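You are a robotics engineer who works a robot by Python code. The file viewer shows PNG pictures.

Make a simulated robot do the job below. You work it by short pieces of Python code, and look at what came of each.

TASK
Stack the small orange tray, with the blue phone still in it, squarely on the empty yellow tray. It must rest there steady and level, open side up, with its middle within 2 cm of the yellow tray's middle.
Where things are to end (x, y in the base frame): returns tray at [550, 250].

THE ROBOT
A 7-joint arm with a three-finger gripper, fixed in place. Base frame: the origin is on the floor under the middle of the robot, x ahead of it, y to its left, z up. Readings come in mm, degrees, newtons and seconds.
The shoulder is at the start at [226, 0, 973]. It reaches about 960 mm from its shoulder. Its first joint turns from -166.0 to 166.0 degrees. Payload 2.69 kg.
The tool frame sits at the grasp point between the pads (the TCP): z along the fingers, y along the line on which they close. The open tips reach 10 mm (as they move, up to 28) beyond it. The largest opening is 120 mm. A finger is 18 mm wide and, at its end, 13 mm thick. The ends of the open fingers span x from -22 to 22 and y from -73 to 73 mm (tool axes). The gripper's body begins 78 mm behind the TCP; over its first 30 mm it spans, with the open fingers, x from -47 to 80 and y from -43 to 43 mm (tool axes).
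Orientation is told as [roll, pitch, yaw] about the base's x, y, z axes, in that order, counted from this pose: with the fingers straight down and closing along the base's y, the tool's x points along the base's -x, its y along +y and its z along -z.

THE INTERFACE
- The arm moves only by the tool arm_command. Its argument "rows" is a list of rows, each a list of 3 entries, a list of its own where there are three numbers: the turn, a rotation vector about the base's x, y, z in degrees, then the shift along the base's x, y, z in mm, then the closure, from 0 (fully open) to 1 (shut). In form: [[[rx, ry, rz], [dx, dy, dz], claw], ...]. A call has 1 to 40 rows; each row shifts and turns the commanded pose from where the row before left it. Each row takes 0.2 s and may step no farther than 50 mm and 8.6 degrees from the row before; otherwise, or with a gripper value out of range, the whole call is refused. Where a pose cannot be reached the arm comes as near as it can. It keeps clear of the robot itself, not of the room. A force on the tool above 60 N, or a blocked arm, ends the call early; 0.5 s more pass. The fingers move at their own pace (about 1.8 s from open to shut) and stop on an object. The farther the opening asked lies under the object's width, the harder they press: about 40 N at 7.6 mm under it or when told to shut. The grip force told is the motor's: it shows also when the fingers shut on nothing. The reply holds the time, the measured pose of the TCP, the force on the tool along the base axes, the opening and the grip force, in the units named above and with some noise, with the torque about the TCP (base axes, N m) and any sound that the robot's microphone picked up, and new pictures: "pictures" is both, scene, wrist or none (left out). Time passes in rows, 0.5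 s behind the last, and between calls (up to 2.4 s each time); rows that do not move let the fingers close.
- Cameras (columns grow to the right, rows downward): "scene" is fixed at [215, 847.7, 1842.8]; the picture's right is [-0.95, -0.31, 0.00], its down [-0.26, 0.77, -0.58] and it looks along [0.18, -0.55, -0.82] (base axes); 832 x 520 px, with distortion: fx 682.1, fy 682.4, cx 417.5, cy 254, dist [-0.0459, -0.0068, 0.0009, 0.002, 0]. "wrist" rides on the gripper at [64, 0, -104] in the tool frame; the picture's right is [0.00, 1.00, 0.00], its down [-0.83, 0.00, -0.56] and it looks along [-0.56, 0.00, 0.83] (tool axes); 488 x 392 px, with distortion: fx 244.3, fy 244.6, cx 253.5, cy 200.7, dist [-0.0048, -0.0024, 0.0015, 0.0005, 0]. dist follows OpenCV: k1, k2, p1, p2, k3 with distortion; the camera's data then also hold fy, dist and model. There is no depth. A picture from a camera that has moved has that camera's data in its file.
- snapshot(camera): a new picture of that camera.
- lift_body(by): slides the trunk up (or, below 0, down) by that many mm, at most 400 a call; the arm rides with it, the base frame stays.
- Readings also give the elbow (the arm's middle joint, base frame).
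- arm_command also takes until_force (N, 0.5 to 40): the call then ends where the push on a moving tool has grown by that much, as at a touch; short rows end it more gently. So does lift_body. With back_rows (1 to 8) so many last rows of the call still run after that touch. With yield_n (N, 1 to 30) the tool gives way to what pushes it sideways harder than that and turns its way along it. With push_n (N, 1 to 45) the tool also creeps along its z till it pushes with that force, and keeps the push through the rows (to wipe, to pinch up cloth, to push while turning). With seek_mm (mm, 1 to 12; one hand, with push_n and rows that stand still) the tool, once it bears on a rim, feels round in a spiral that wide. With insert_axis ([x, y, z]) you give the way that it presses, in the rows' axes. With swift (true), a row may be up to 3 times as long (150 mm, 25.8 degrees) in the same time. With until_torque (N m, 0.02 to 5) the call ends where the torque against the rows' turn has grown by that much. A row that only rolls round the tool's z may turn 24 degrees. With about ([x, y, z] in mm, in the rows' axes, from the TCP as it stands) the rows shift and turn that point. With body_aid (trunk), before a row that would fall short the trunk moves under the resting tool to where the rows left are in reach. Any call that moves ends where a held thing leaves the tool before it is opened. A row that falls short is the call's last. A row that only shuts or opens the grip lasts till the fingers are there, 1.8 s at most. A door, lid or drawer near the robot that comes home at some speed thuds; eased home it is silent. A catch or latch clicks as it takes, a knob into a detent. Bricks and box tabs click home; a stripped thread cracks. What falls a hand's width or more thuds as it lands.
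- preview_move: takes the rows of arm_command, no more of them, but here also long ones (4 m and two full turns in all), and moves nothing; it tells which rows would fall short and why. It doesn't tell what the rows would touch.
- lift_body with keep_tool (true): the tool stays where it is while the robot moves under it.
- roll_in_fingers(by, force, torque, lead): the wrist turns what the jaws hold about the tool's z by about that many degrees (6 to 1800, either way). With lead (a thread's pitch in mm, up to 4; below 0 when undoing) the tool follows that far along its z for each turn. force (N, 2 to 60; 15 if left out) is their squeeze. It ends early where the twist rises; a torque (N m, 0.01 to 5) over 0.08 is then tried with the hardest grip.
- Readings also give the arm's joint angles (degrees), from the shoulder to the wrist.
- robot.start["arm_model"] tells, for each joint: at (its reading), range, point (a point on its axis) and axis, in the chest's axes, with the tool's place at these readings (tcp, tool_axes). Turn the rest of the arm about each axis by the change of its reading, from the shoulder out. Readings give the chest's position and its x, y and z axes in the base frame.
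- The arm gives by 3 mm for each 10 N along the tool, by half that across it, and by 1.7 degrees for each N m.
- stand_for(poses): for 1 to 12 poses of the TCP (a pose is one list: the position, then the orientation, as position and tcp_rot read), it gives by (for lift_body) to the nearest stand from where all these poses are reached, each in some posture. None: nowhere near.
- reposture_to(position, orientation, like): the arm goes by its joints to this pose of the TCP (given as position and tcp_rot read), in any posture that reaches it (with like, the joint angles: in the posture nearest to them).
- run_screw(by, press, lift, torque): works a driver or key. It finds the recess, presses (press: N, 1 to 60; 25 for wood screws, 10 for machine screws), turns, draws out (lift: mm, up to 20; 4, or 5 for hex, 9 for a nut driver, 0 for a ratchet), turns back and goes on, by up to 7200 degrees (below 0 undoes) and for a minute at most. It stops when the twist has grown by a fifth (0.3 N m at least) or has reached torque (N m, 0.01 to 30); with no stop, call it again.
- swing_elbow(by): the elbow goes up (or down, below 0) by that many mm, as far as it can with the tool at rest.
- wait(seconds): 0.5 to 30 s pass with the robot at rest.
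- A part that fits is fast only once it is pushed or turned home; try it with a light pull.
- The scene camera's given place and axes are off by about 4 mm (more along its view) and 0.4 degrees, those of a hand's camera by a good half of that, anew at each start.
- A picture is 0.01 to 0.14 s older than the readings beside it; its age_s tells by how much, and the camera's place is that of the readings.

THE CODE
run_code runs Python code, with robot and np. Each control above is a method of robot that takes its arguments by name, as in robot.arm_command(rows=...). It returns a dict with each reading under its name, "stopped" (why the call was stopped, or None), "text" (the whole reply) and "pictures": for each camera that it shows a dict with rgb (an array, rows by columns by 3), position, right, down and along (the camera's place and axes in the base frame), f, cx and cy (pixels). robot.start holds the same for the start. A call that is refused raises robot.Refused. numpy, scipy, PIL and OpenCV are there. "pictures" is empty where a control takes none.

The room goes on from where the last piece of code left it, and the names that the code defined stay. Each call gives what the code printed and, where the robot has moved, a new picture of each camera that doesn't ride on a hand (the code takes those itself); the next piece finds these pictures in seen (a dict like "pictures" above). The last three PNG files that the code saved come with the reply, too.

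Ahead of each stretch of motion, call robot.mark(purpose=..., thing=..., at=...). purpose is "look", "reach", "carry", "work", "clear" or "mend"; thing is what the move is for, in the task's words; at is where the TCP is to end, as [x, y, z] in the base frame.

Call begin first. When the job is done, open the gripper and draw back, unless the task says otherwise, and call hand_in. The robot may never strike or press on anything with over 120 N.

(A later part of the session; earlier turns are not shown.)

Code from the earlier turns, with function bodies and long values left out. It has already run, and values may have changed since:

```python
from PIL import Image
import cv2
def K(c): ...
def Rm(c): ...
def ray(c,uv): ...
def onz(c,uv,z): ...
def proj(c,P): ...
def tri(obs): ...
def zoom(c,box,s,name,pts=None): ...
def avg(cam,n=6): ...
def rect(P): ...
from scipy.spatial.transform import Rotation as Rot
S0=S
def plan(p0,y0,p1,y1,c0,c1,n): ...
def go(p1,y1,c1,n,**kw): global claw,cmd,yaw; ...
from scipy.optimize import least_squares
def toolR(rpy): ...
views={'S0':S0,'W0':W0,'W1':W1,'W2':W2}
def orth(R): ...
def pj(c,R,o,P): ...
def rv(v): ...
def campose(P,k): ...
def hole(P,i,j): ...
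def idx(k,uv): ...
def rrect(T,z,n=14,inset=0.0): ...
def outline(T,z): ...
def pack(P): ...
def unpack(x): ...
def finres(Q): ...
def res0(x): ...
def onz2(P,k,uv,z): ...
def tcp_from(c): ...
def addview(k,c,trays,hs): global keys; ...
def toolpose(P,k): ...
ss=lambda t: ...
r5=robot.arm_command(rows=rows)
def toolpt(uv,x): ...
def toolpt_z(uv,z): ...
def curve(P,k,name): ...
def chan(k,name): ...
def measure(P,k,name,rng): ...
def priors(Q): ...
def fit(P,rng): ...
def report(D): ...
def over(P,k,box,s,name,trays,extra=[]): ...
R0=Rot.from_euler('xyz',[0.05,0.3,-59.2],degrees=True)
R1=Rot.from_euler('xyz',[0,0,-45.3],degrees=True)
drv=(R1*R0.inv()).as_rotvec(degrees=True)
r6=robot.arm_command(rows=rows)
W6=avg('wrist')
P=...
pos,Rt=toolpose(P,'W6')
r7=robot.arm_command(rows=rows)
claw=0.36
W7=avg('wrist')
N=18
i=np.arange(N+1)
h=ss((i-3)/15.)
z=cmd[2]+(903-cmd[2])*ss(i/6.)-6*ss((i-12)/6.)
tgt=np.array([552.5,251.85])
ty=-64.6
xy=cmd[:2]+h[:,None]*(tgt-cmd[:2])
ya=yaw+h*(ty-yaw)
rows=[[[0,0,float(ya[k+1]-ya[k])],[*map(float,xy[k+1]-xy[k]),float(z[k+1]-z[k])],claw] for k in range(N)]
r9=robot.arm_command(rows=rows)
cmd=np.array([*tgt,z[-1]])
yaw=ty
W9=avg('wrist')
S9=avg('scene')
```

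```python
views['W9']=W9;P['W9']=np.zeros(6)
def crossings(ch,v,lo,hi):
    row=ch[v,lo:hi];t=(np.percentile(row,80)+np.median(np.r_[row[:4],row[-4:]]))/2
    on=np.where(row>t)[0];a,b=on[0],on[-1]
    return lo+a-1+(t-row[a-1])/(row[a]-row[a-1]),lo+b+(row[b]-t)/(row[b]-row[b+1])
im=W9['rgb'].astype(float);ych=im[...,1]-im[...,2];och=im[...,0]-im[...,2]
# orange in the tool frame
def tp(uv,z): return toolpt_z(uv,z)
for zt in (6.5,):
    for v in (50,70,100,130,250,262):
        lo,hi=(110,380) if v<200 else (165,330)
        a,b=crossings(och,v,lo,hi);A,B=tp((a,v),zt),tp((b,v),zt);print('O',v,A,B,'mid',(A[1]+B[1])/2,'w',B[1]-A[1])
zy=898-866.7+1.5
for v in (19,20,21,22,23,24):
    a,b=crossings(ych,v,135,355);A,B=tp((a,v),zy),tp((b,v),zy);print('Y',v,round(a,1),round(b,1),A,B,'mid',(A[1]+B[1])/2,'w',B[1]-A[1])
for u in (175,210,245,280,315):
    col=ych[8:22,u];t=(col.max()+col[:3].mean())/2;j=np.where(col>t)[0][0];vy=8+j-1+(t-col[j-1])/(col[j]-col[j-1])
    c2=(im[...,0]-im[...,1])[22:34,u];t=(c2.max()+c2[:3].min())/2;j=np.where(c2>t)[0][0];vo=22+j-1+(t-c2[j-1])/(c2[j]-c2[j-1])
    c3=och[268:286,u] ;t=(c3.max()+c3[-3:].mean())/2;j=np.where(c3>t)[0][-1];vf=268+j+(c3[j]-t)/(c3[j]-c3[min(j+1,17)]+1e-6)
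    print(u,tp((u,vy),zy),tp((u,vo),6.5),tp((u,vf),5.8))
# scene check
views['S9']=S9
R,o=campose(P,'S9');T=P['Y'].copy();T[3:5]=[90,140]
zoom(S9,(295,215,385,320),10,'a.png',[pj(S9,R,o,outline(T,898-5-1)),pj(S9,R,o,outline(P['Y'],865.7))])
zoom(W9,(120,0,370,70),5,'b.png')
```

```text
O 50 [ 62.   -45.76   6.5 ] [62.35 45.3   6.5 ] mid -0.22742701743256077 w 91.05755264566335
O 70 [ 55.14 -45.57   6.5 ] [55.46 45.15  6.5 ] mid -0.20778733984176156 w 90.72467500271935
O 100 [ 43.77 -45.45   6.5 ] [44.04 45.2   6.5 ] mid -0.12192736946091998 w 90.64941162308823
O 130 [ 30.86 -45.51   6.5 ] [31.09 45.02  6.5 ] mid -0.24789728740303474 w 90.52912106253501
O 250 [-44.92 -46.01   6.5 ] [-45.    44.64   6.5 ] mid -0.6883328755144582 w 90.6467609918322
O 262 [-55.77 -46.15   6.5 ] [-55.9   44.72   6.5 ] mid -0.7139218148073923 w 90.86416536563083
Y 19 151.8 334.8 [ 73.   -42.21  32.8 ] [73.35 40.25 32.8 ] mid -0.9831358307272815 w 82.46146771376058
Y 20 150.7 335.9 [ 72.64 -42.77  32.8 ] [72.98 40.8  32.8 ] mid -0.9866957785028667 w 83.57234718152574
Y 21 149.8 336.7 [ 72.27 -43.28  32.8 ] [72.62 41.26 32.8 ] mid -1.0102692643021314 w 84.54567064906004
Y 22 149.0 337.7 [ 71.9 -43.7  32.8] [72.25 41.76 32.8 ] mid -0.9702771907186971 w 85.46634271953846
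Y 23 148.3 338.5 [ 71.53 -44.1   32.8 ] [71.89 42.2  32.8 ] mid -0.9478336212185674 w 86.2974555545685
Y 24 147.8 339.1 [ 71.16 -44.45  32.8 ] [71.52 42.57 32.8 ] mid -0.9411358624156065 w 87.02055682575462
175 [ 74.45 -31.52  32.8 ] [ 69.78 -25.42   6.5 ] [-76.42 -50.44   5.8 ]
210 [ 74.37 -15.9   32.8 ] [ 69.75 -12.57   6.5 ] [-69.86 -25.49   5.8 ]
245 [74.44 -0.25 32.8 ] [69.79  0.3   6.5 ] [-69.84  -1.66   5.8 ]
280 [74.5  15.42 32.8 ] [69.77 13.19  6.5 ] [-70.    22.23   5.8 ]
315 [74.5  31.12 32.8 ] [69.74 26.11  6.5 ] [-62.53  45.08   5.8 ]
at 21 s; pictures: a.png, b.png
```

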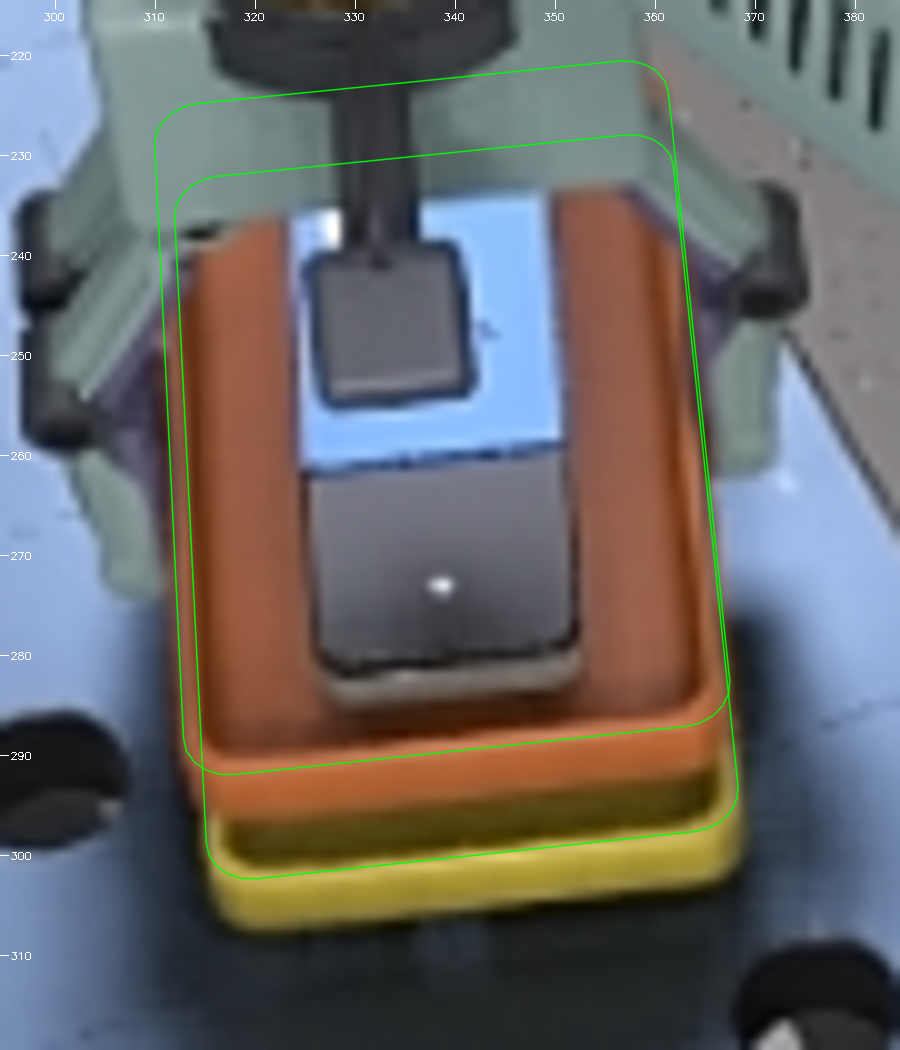

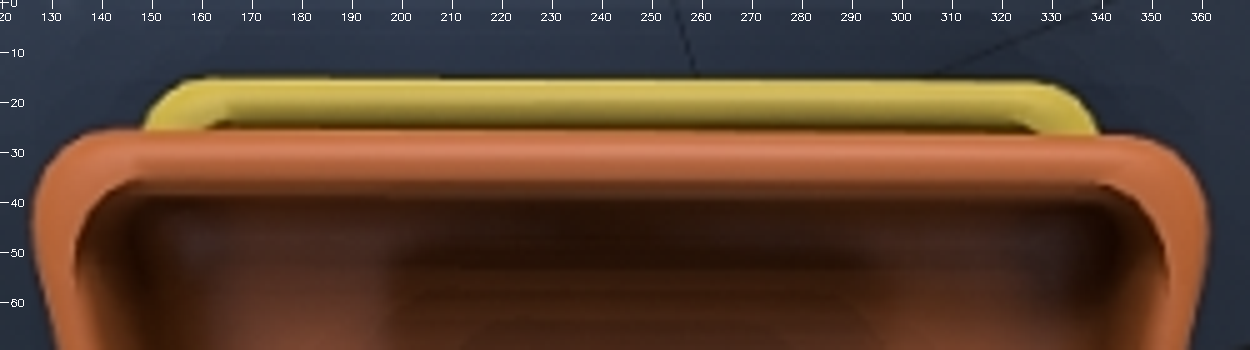

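```python
rows=[[[0,0,0],[-0.5,0.1,-2.5],claw],[[0,0,0],[-0.45,0.1,-2.5],claw]]+[[[0,0,0],[0,0,-1.2],claw]]*8
r10=robot.arm_command(rows=rows,until_force=2.5);print(r10['text'])
W10=avg('wrist');S10=avg('scene');print(tcp_from(W10))
Image.fromarray(W10['rgb']).resize((488*2,392*2),Image.LANCZOS).save('wrist.png')
zoom(S10,(295,215,385,320),10,'a.png')
```

```text
t: 22.8
position: [551.2, 253.3, 890.5]
tcp_rot: [0.0, -0.1, -64.4]
ft_force: [-0.5, 0.3, -0.6]
wrist_torque: [-0.06, 0.03, -0.02]
width: 90.1
gripper_force: 39.8
joint angles: [-99.3, 105.3, 75.3, 116.5, -110.4, -95.7, 44.2]
elbow: [201.3, 346.2, 1074.6]
joints allow a turn about the tool's z of: [130.0, -50.0]
trunk travel left (down, up): [-550.0, 63.0]
chest position: [124.4, -0.7, 973.6]
chest axes: [[1.0, 0.0, 0.0], [0.0, 1.0, 0.0], [0.0, 0.0, 1.0]]
stopped in row 7: the force on the tool changed by as much as was asked; the commanded pose now lies on the row's line, as far along as the tool got
(array([551.2 , 252.21, 888.28]), array([  0.05,  -0.07, -64.19]))
at 23 s; pictures: scene, wrist.png, a.png
```

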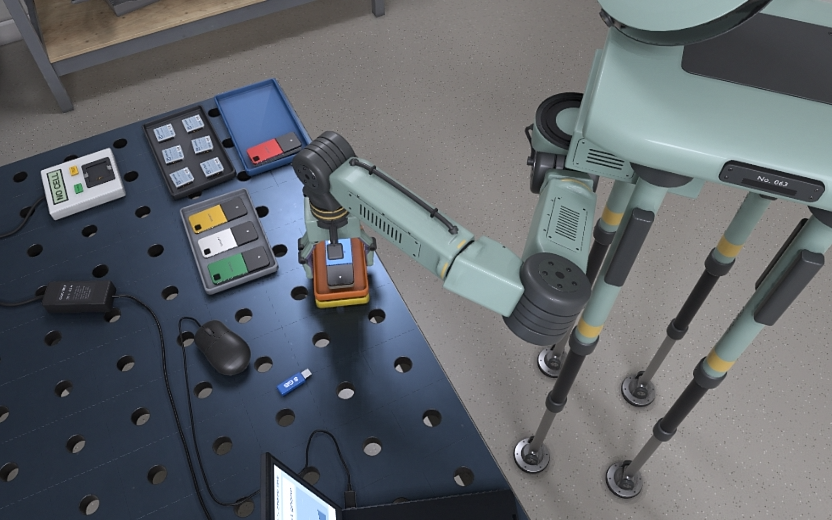

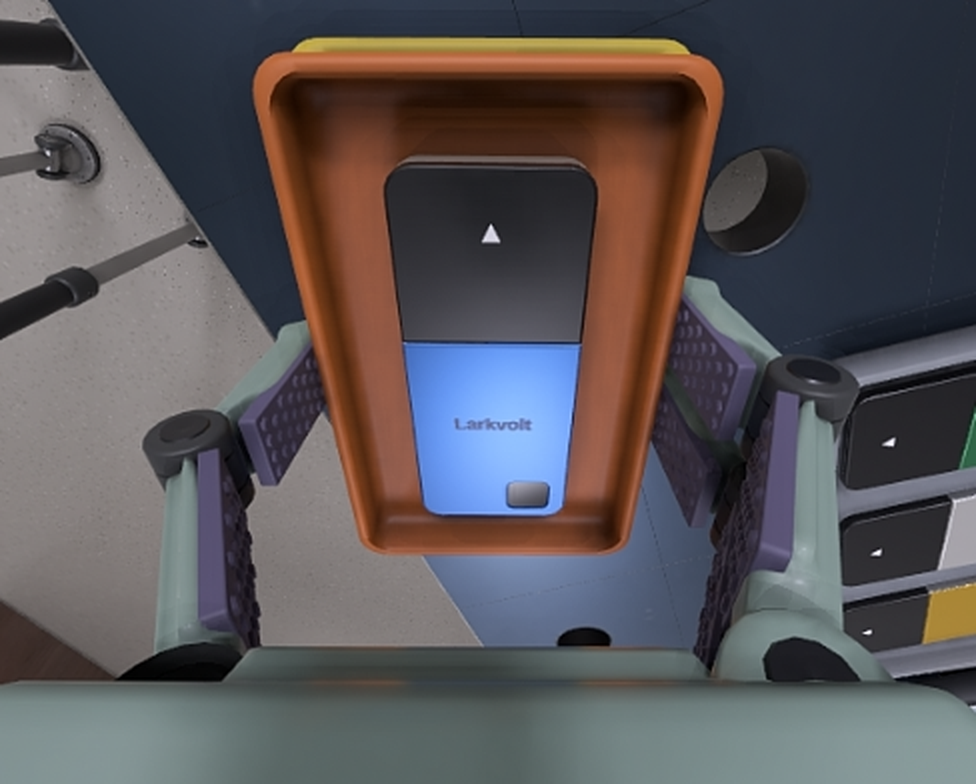

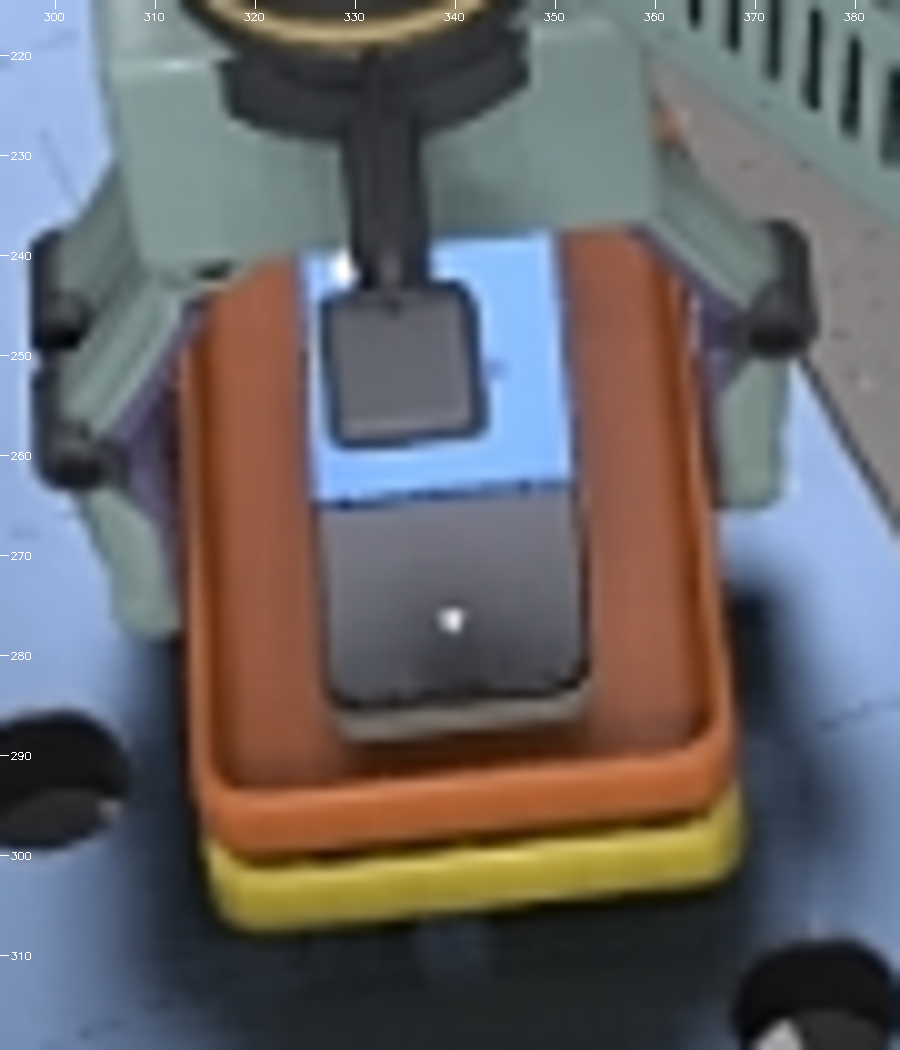

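```python
im=W10['rgb'].astype(float);ych=im[...,1]-im[...,2];och=im[...,0]-im[...,2]
for v in (50,100,250):
    lo,hi=(110,380) if v<200 else (165,330)
    a,b=crossings(och,v,lo,hi);A,B=tp((a,v),6.5),tp((b,v),6.5);print('O',v,'mid',(A[1]+B[1])/2,'w',B[1]-A[1])
for v in (21,22,23,24):
    a,b=crossings(ych,v,130,360);A,B=tp((a,v),24.7),tp((b,v),24.7);print('Y',v,A[0],'mid',(A[1]+B[1])/2,'w',B[1]-A[1])
for u in (175,245,315):
    col=ych[12:25,u];t=(col.max()+col[:3].mean())/2;j=np.where(col>t)[0][0];vy=12+j-1+(t-col[j-1])/(col[j]-col[j-1]);print(tp((u,vy),24.7))
```

```text
O 50 mid -0.22390411149098455 w 91.04467942400976
O 100 mid -0.14567557416516763 w 90.5766689681237
O 250 mid -0.6619861038727954 w 90.63437851697154
Y 21 71.90277698934706 mid -0.2939726732317318 w 80.8813958768902
Y 22 71.55625298395347 mid -0.19491854929334096 w 82.37862998122819
Y 23 71.2083997822065 mid -0.13352187694954054 w 83.49825349391517
Y 24 70.8592759214171 mid -0.12730974023492436 w 84.3928716302805
[ 72.89 -29.66  24.7 ]
[72.87 -0.08 24.7 ]
[72.96 29.59 24.7 ]
at 23 s; pictures: none, as the robot has not moved
```

```python
robot.mark(purpose='clear',thing='small orange tray',at=[551,252,1000])
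rows=[[[0,0,0],[0,0,-0.3],0.26],[[0,0,0],[0,0,0],0.14]]
s=ss(np.linspace(0,1,9));d=np.diff(s)*110
rows+=[[[0,0,0],[0,0,float(k)],float(max(0,0.10-0.04*j))] for j,k in enumerate(d)]
r11=robot.arm_command(rows=rows);print(r11['text'])
W11=avg('wrist');S11=avg('scene');print(tcp_from(W11))
Image.fromarray(W11['rgb']).resize((488*2,392*2),Image.LANCZOS).save('wrist.png')
zoom(S11,(295,215,385,320),10,'a.png')
```

```text
t: 25.5
position: [552.2, 251.9, 1000.3]
tcp_rot: [0.3, -0.2, -64.4]
ft_force: [-0.6, -0.1, -0.2]
wrist_torque: [0.03, 0.04, 0.03]
width: 120.1
gripper_force: 0.0
joint angles: [-97.3, 111.7, 64.9, 106.6, -119.1, -105.5, 46.1]
elbow: [215.9, 331.5, 1120.2]
joints allow a turn about the tool's z of: [130.0, 0.0]
trunk travel left (down, up): [-550.0, 63.0]
chest position: [124.6, -0.4, 974.1]
chest axes: [[1.0, 0.0, 0.0001], [0.0, 1.0, 0.0], [-0.0001, 0.0, 1.0]]
(array([551.17, 251.59, 999.36]), array([  0.18,  -0.15, -64.2 ]))
at 26 s; pictures: scene, wrist.png, a.png
```

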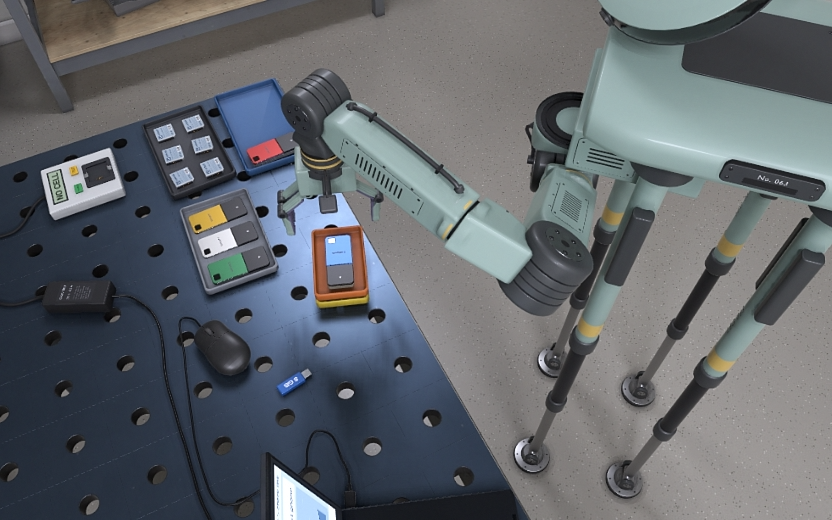

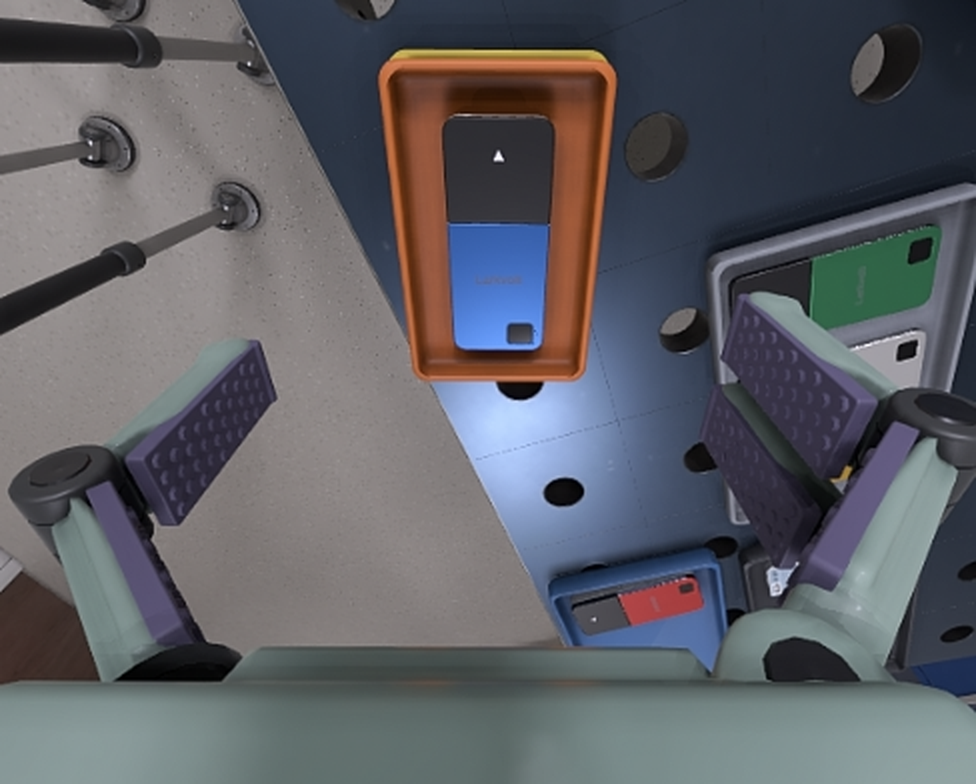

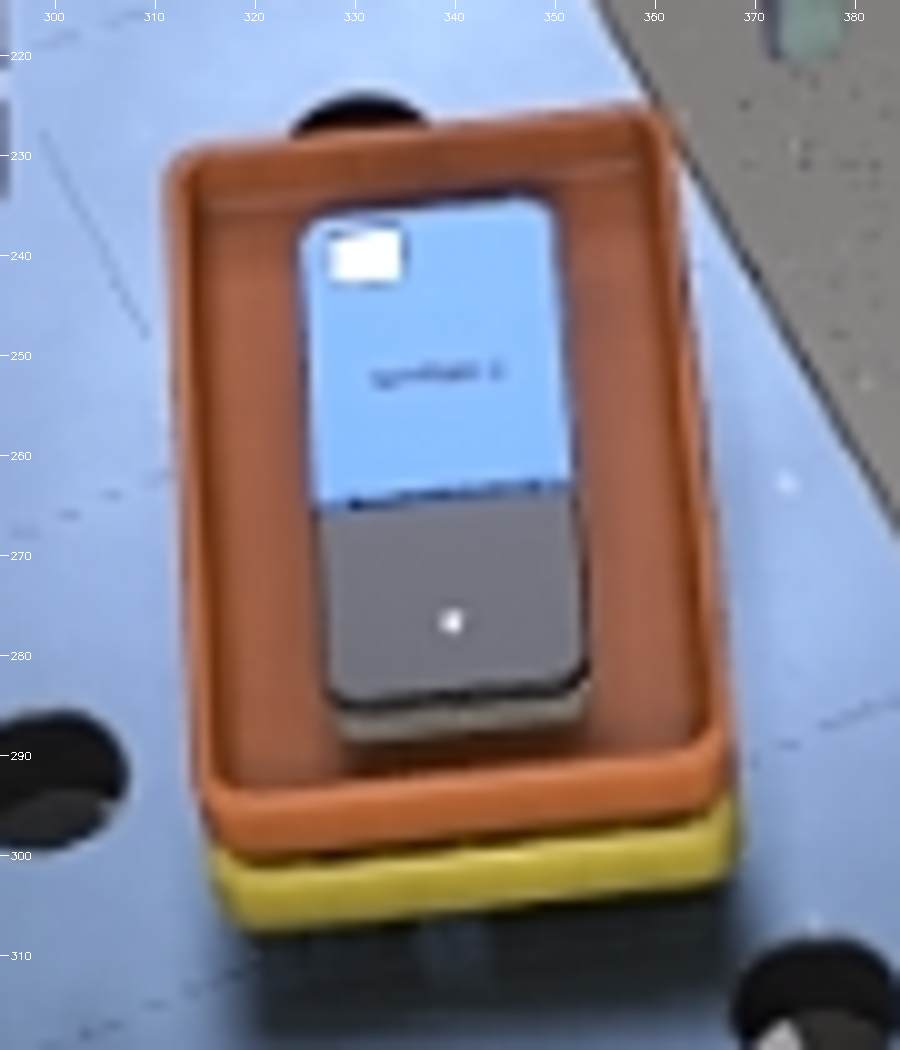

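```python
views['S11']=S11;views['W11']=W11;P['W11']=np.zeros(6)
R,o=campose(P,'S11');cS=dict(S11);cS['right'],cS['down'],cS['along']=R;cS['position']=o
R,o=campose(P,'W11');cW=dict(W11);cW['right'],cW['down'],cW['along']=R;cW['position']=o
cs=[(310.9,229.3),(361.3,224.2),(368,289),(314.3,294.8)];cw=[(292.7,190.3),(207.3,190),(188.3,29.3),(309.5,29.8)]
pts=[tri([(cS,a),(cW,b)])[0] for a,b in zip(cs,cw)]
print(np.array(pts),np.mean(pts,0),'yellow',P['Y'][:3],rect(pts))
d=np.abs(S11['rgb'].astype(int)-S0['rgb']).max(2)
Image.fromarray(np.hstack([S0['rgb'][60:520,0:470],S11['rgb'][60:520,0:470]])).resize((1410,690),Image.LANCZOS).save('a.png')
```

```text
[[619.92 212.72 888.38]
 [541.82 169.85 881.46]
 [481.25 296.13 886.3 ]
 [560.6  334.82 887.13]] [550.9  253.38 885.82] yellow [552.19 251.24  25.81] (array([550.9, 253.4, 885.8]), np.float64(88.7), np.float64(137.9), np.float64(27.4), np.float64(25.8))
at 26 s; pictures: a.png
```

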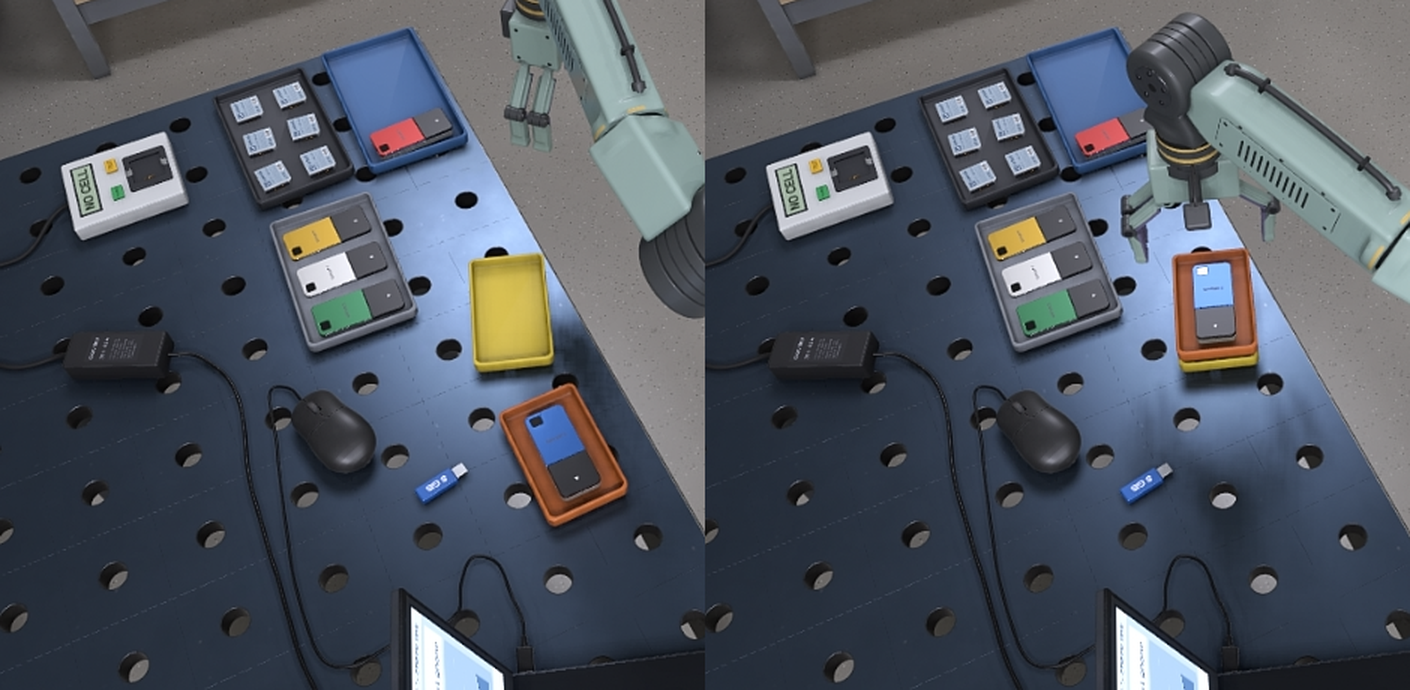

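```python
P['O3']=np.array([551.8,252,25.8,90,139.8,884.5,8.])
def resid(x,Ms):
    Q=dict(P);Q['O']=P['O'].copy();Q['O'][5]=x[3];Q['O3']=np.r_[x[:3],Q['O'][3:]];Q['grid']=P['grid'].copy();Q['grid'][4]=x[3]-18;Q['W11']=x[4:10]
    if Ms is None: return [(k,measure(Q,k,'O3',2.5)) for k in('S11','W11')]
    out=[]
    for k,m in Ms:
        R,o=campose(Q,k);p,n,t=curve(Q,k,'O3');u=pj(views[k],R,o,p[m[:,0].astype(int)]);out.append(np.einsum('ij,ij->i',u-m[:,1:3],m[:,3:5]))
    return out
def chan(k,name):
    im=views[k]['rgb'].astype(float);return 2*(im[...,0]-im[...,1])
x=np.r_[551.8,252,25.8,884.5,np.zeros(6)]
for it in range(2):
    Ms=resid(x,None);x=least_squares(lambda x:np.r_[np.concatenate(resid(x,Ms))/.5,x[4:]/[.8,.8,.8,.1,.1,.1]],x,loss='soft_l1').x
print(x,P['Y'])
for (k,m),e in zip(Ms,resid(x,Ms)): print(k,len(e),'rms px',np.sqrt(np.mean(e**2)).round(2))
a=S10['rgb'][262:310,318:366].astype(float);b=S11['rgb'][262:310,318:366].astype(float)
print('shift held vs released',cv2.phaseCorrelate(a[...,0]-a[...,1],b[...,0]-b[...,1],cv2.createHanningWindow((48,48),cv2.CV_64F)))
```

```text
[551.37 252.29  25.74 884.49   0.22  -0.63  -0.12  -0.04  -0.01  -0.01] [552.19 251.24  25.81  89.13 147.87 866.8    8.  ]
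S11 56 rms px 0.29
W11 56 rms px 0.07
shift held vs released ((-0.08786441887525953, 0.03567103507591085), 1.0386959569217413)
at 26 s; pictures: none, as the robot has not moved
```

Request:
hand_in()

```text
Handed in.
```

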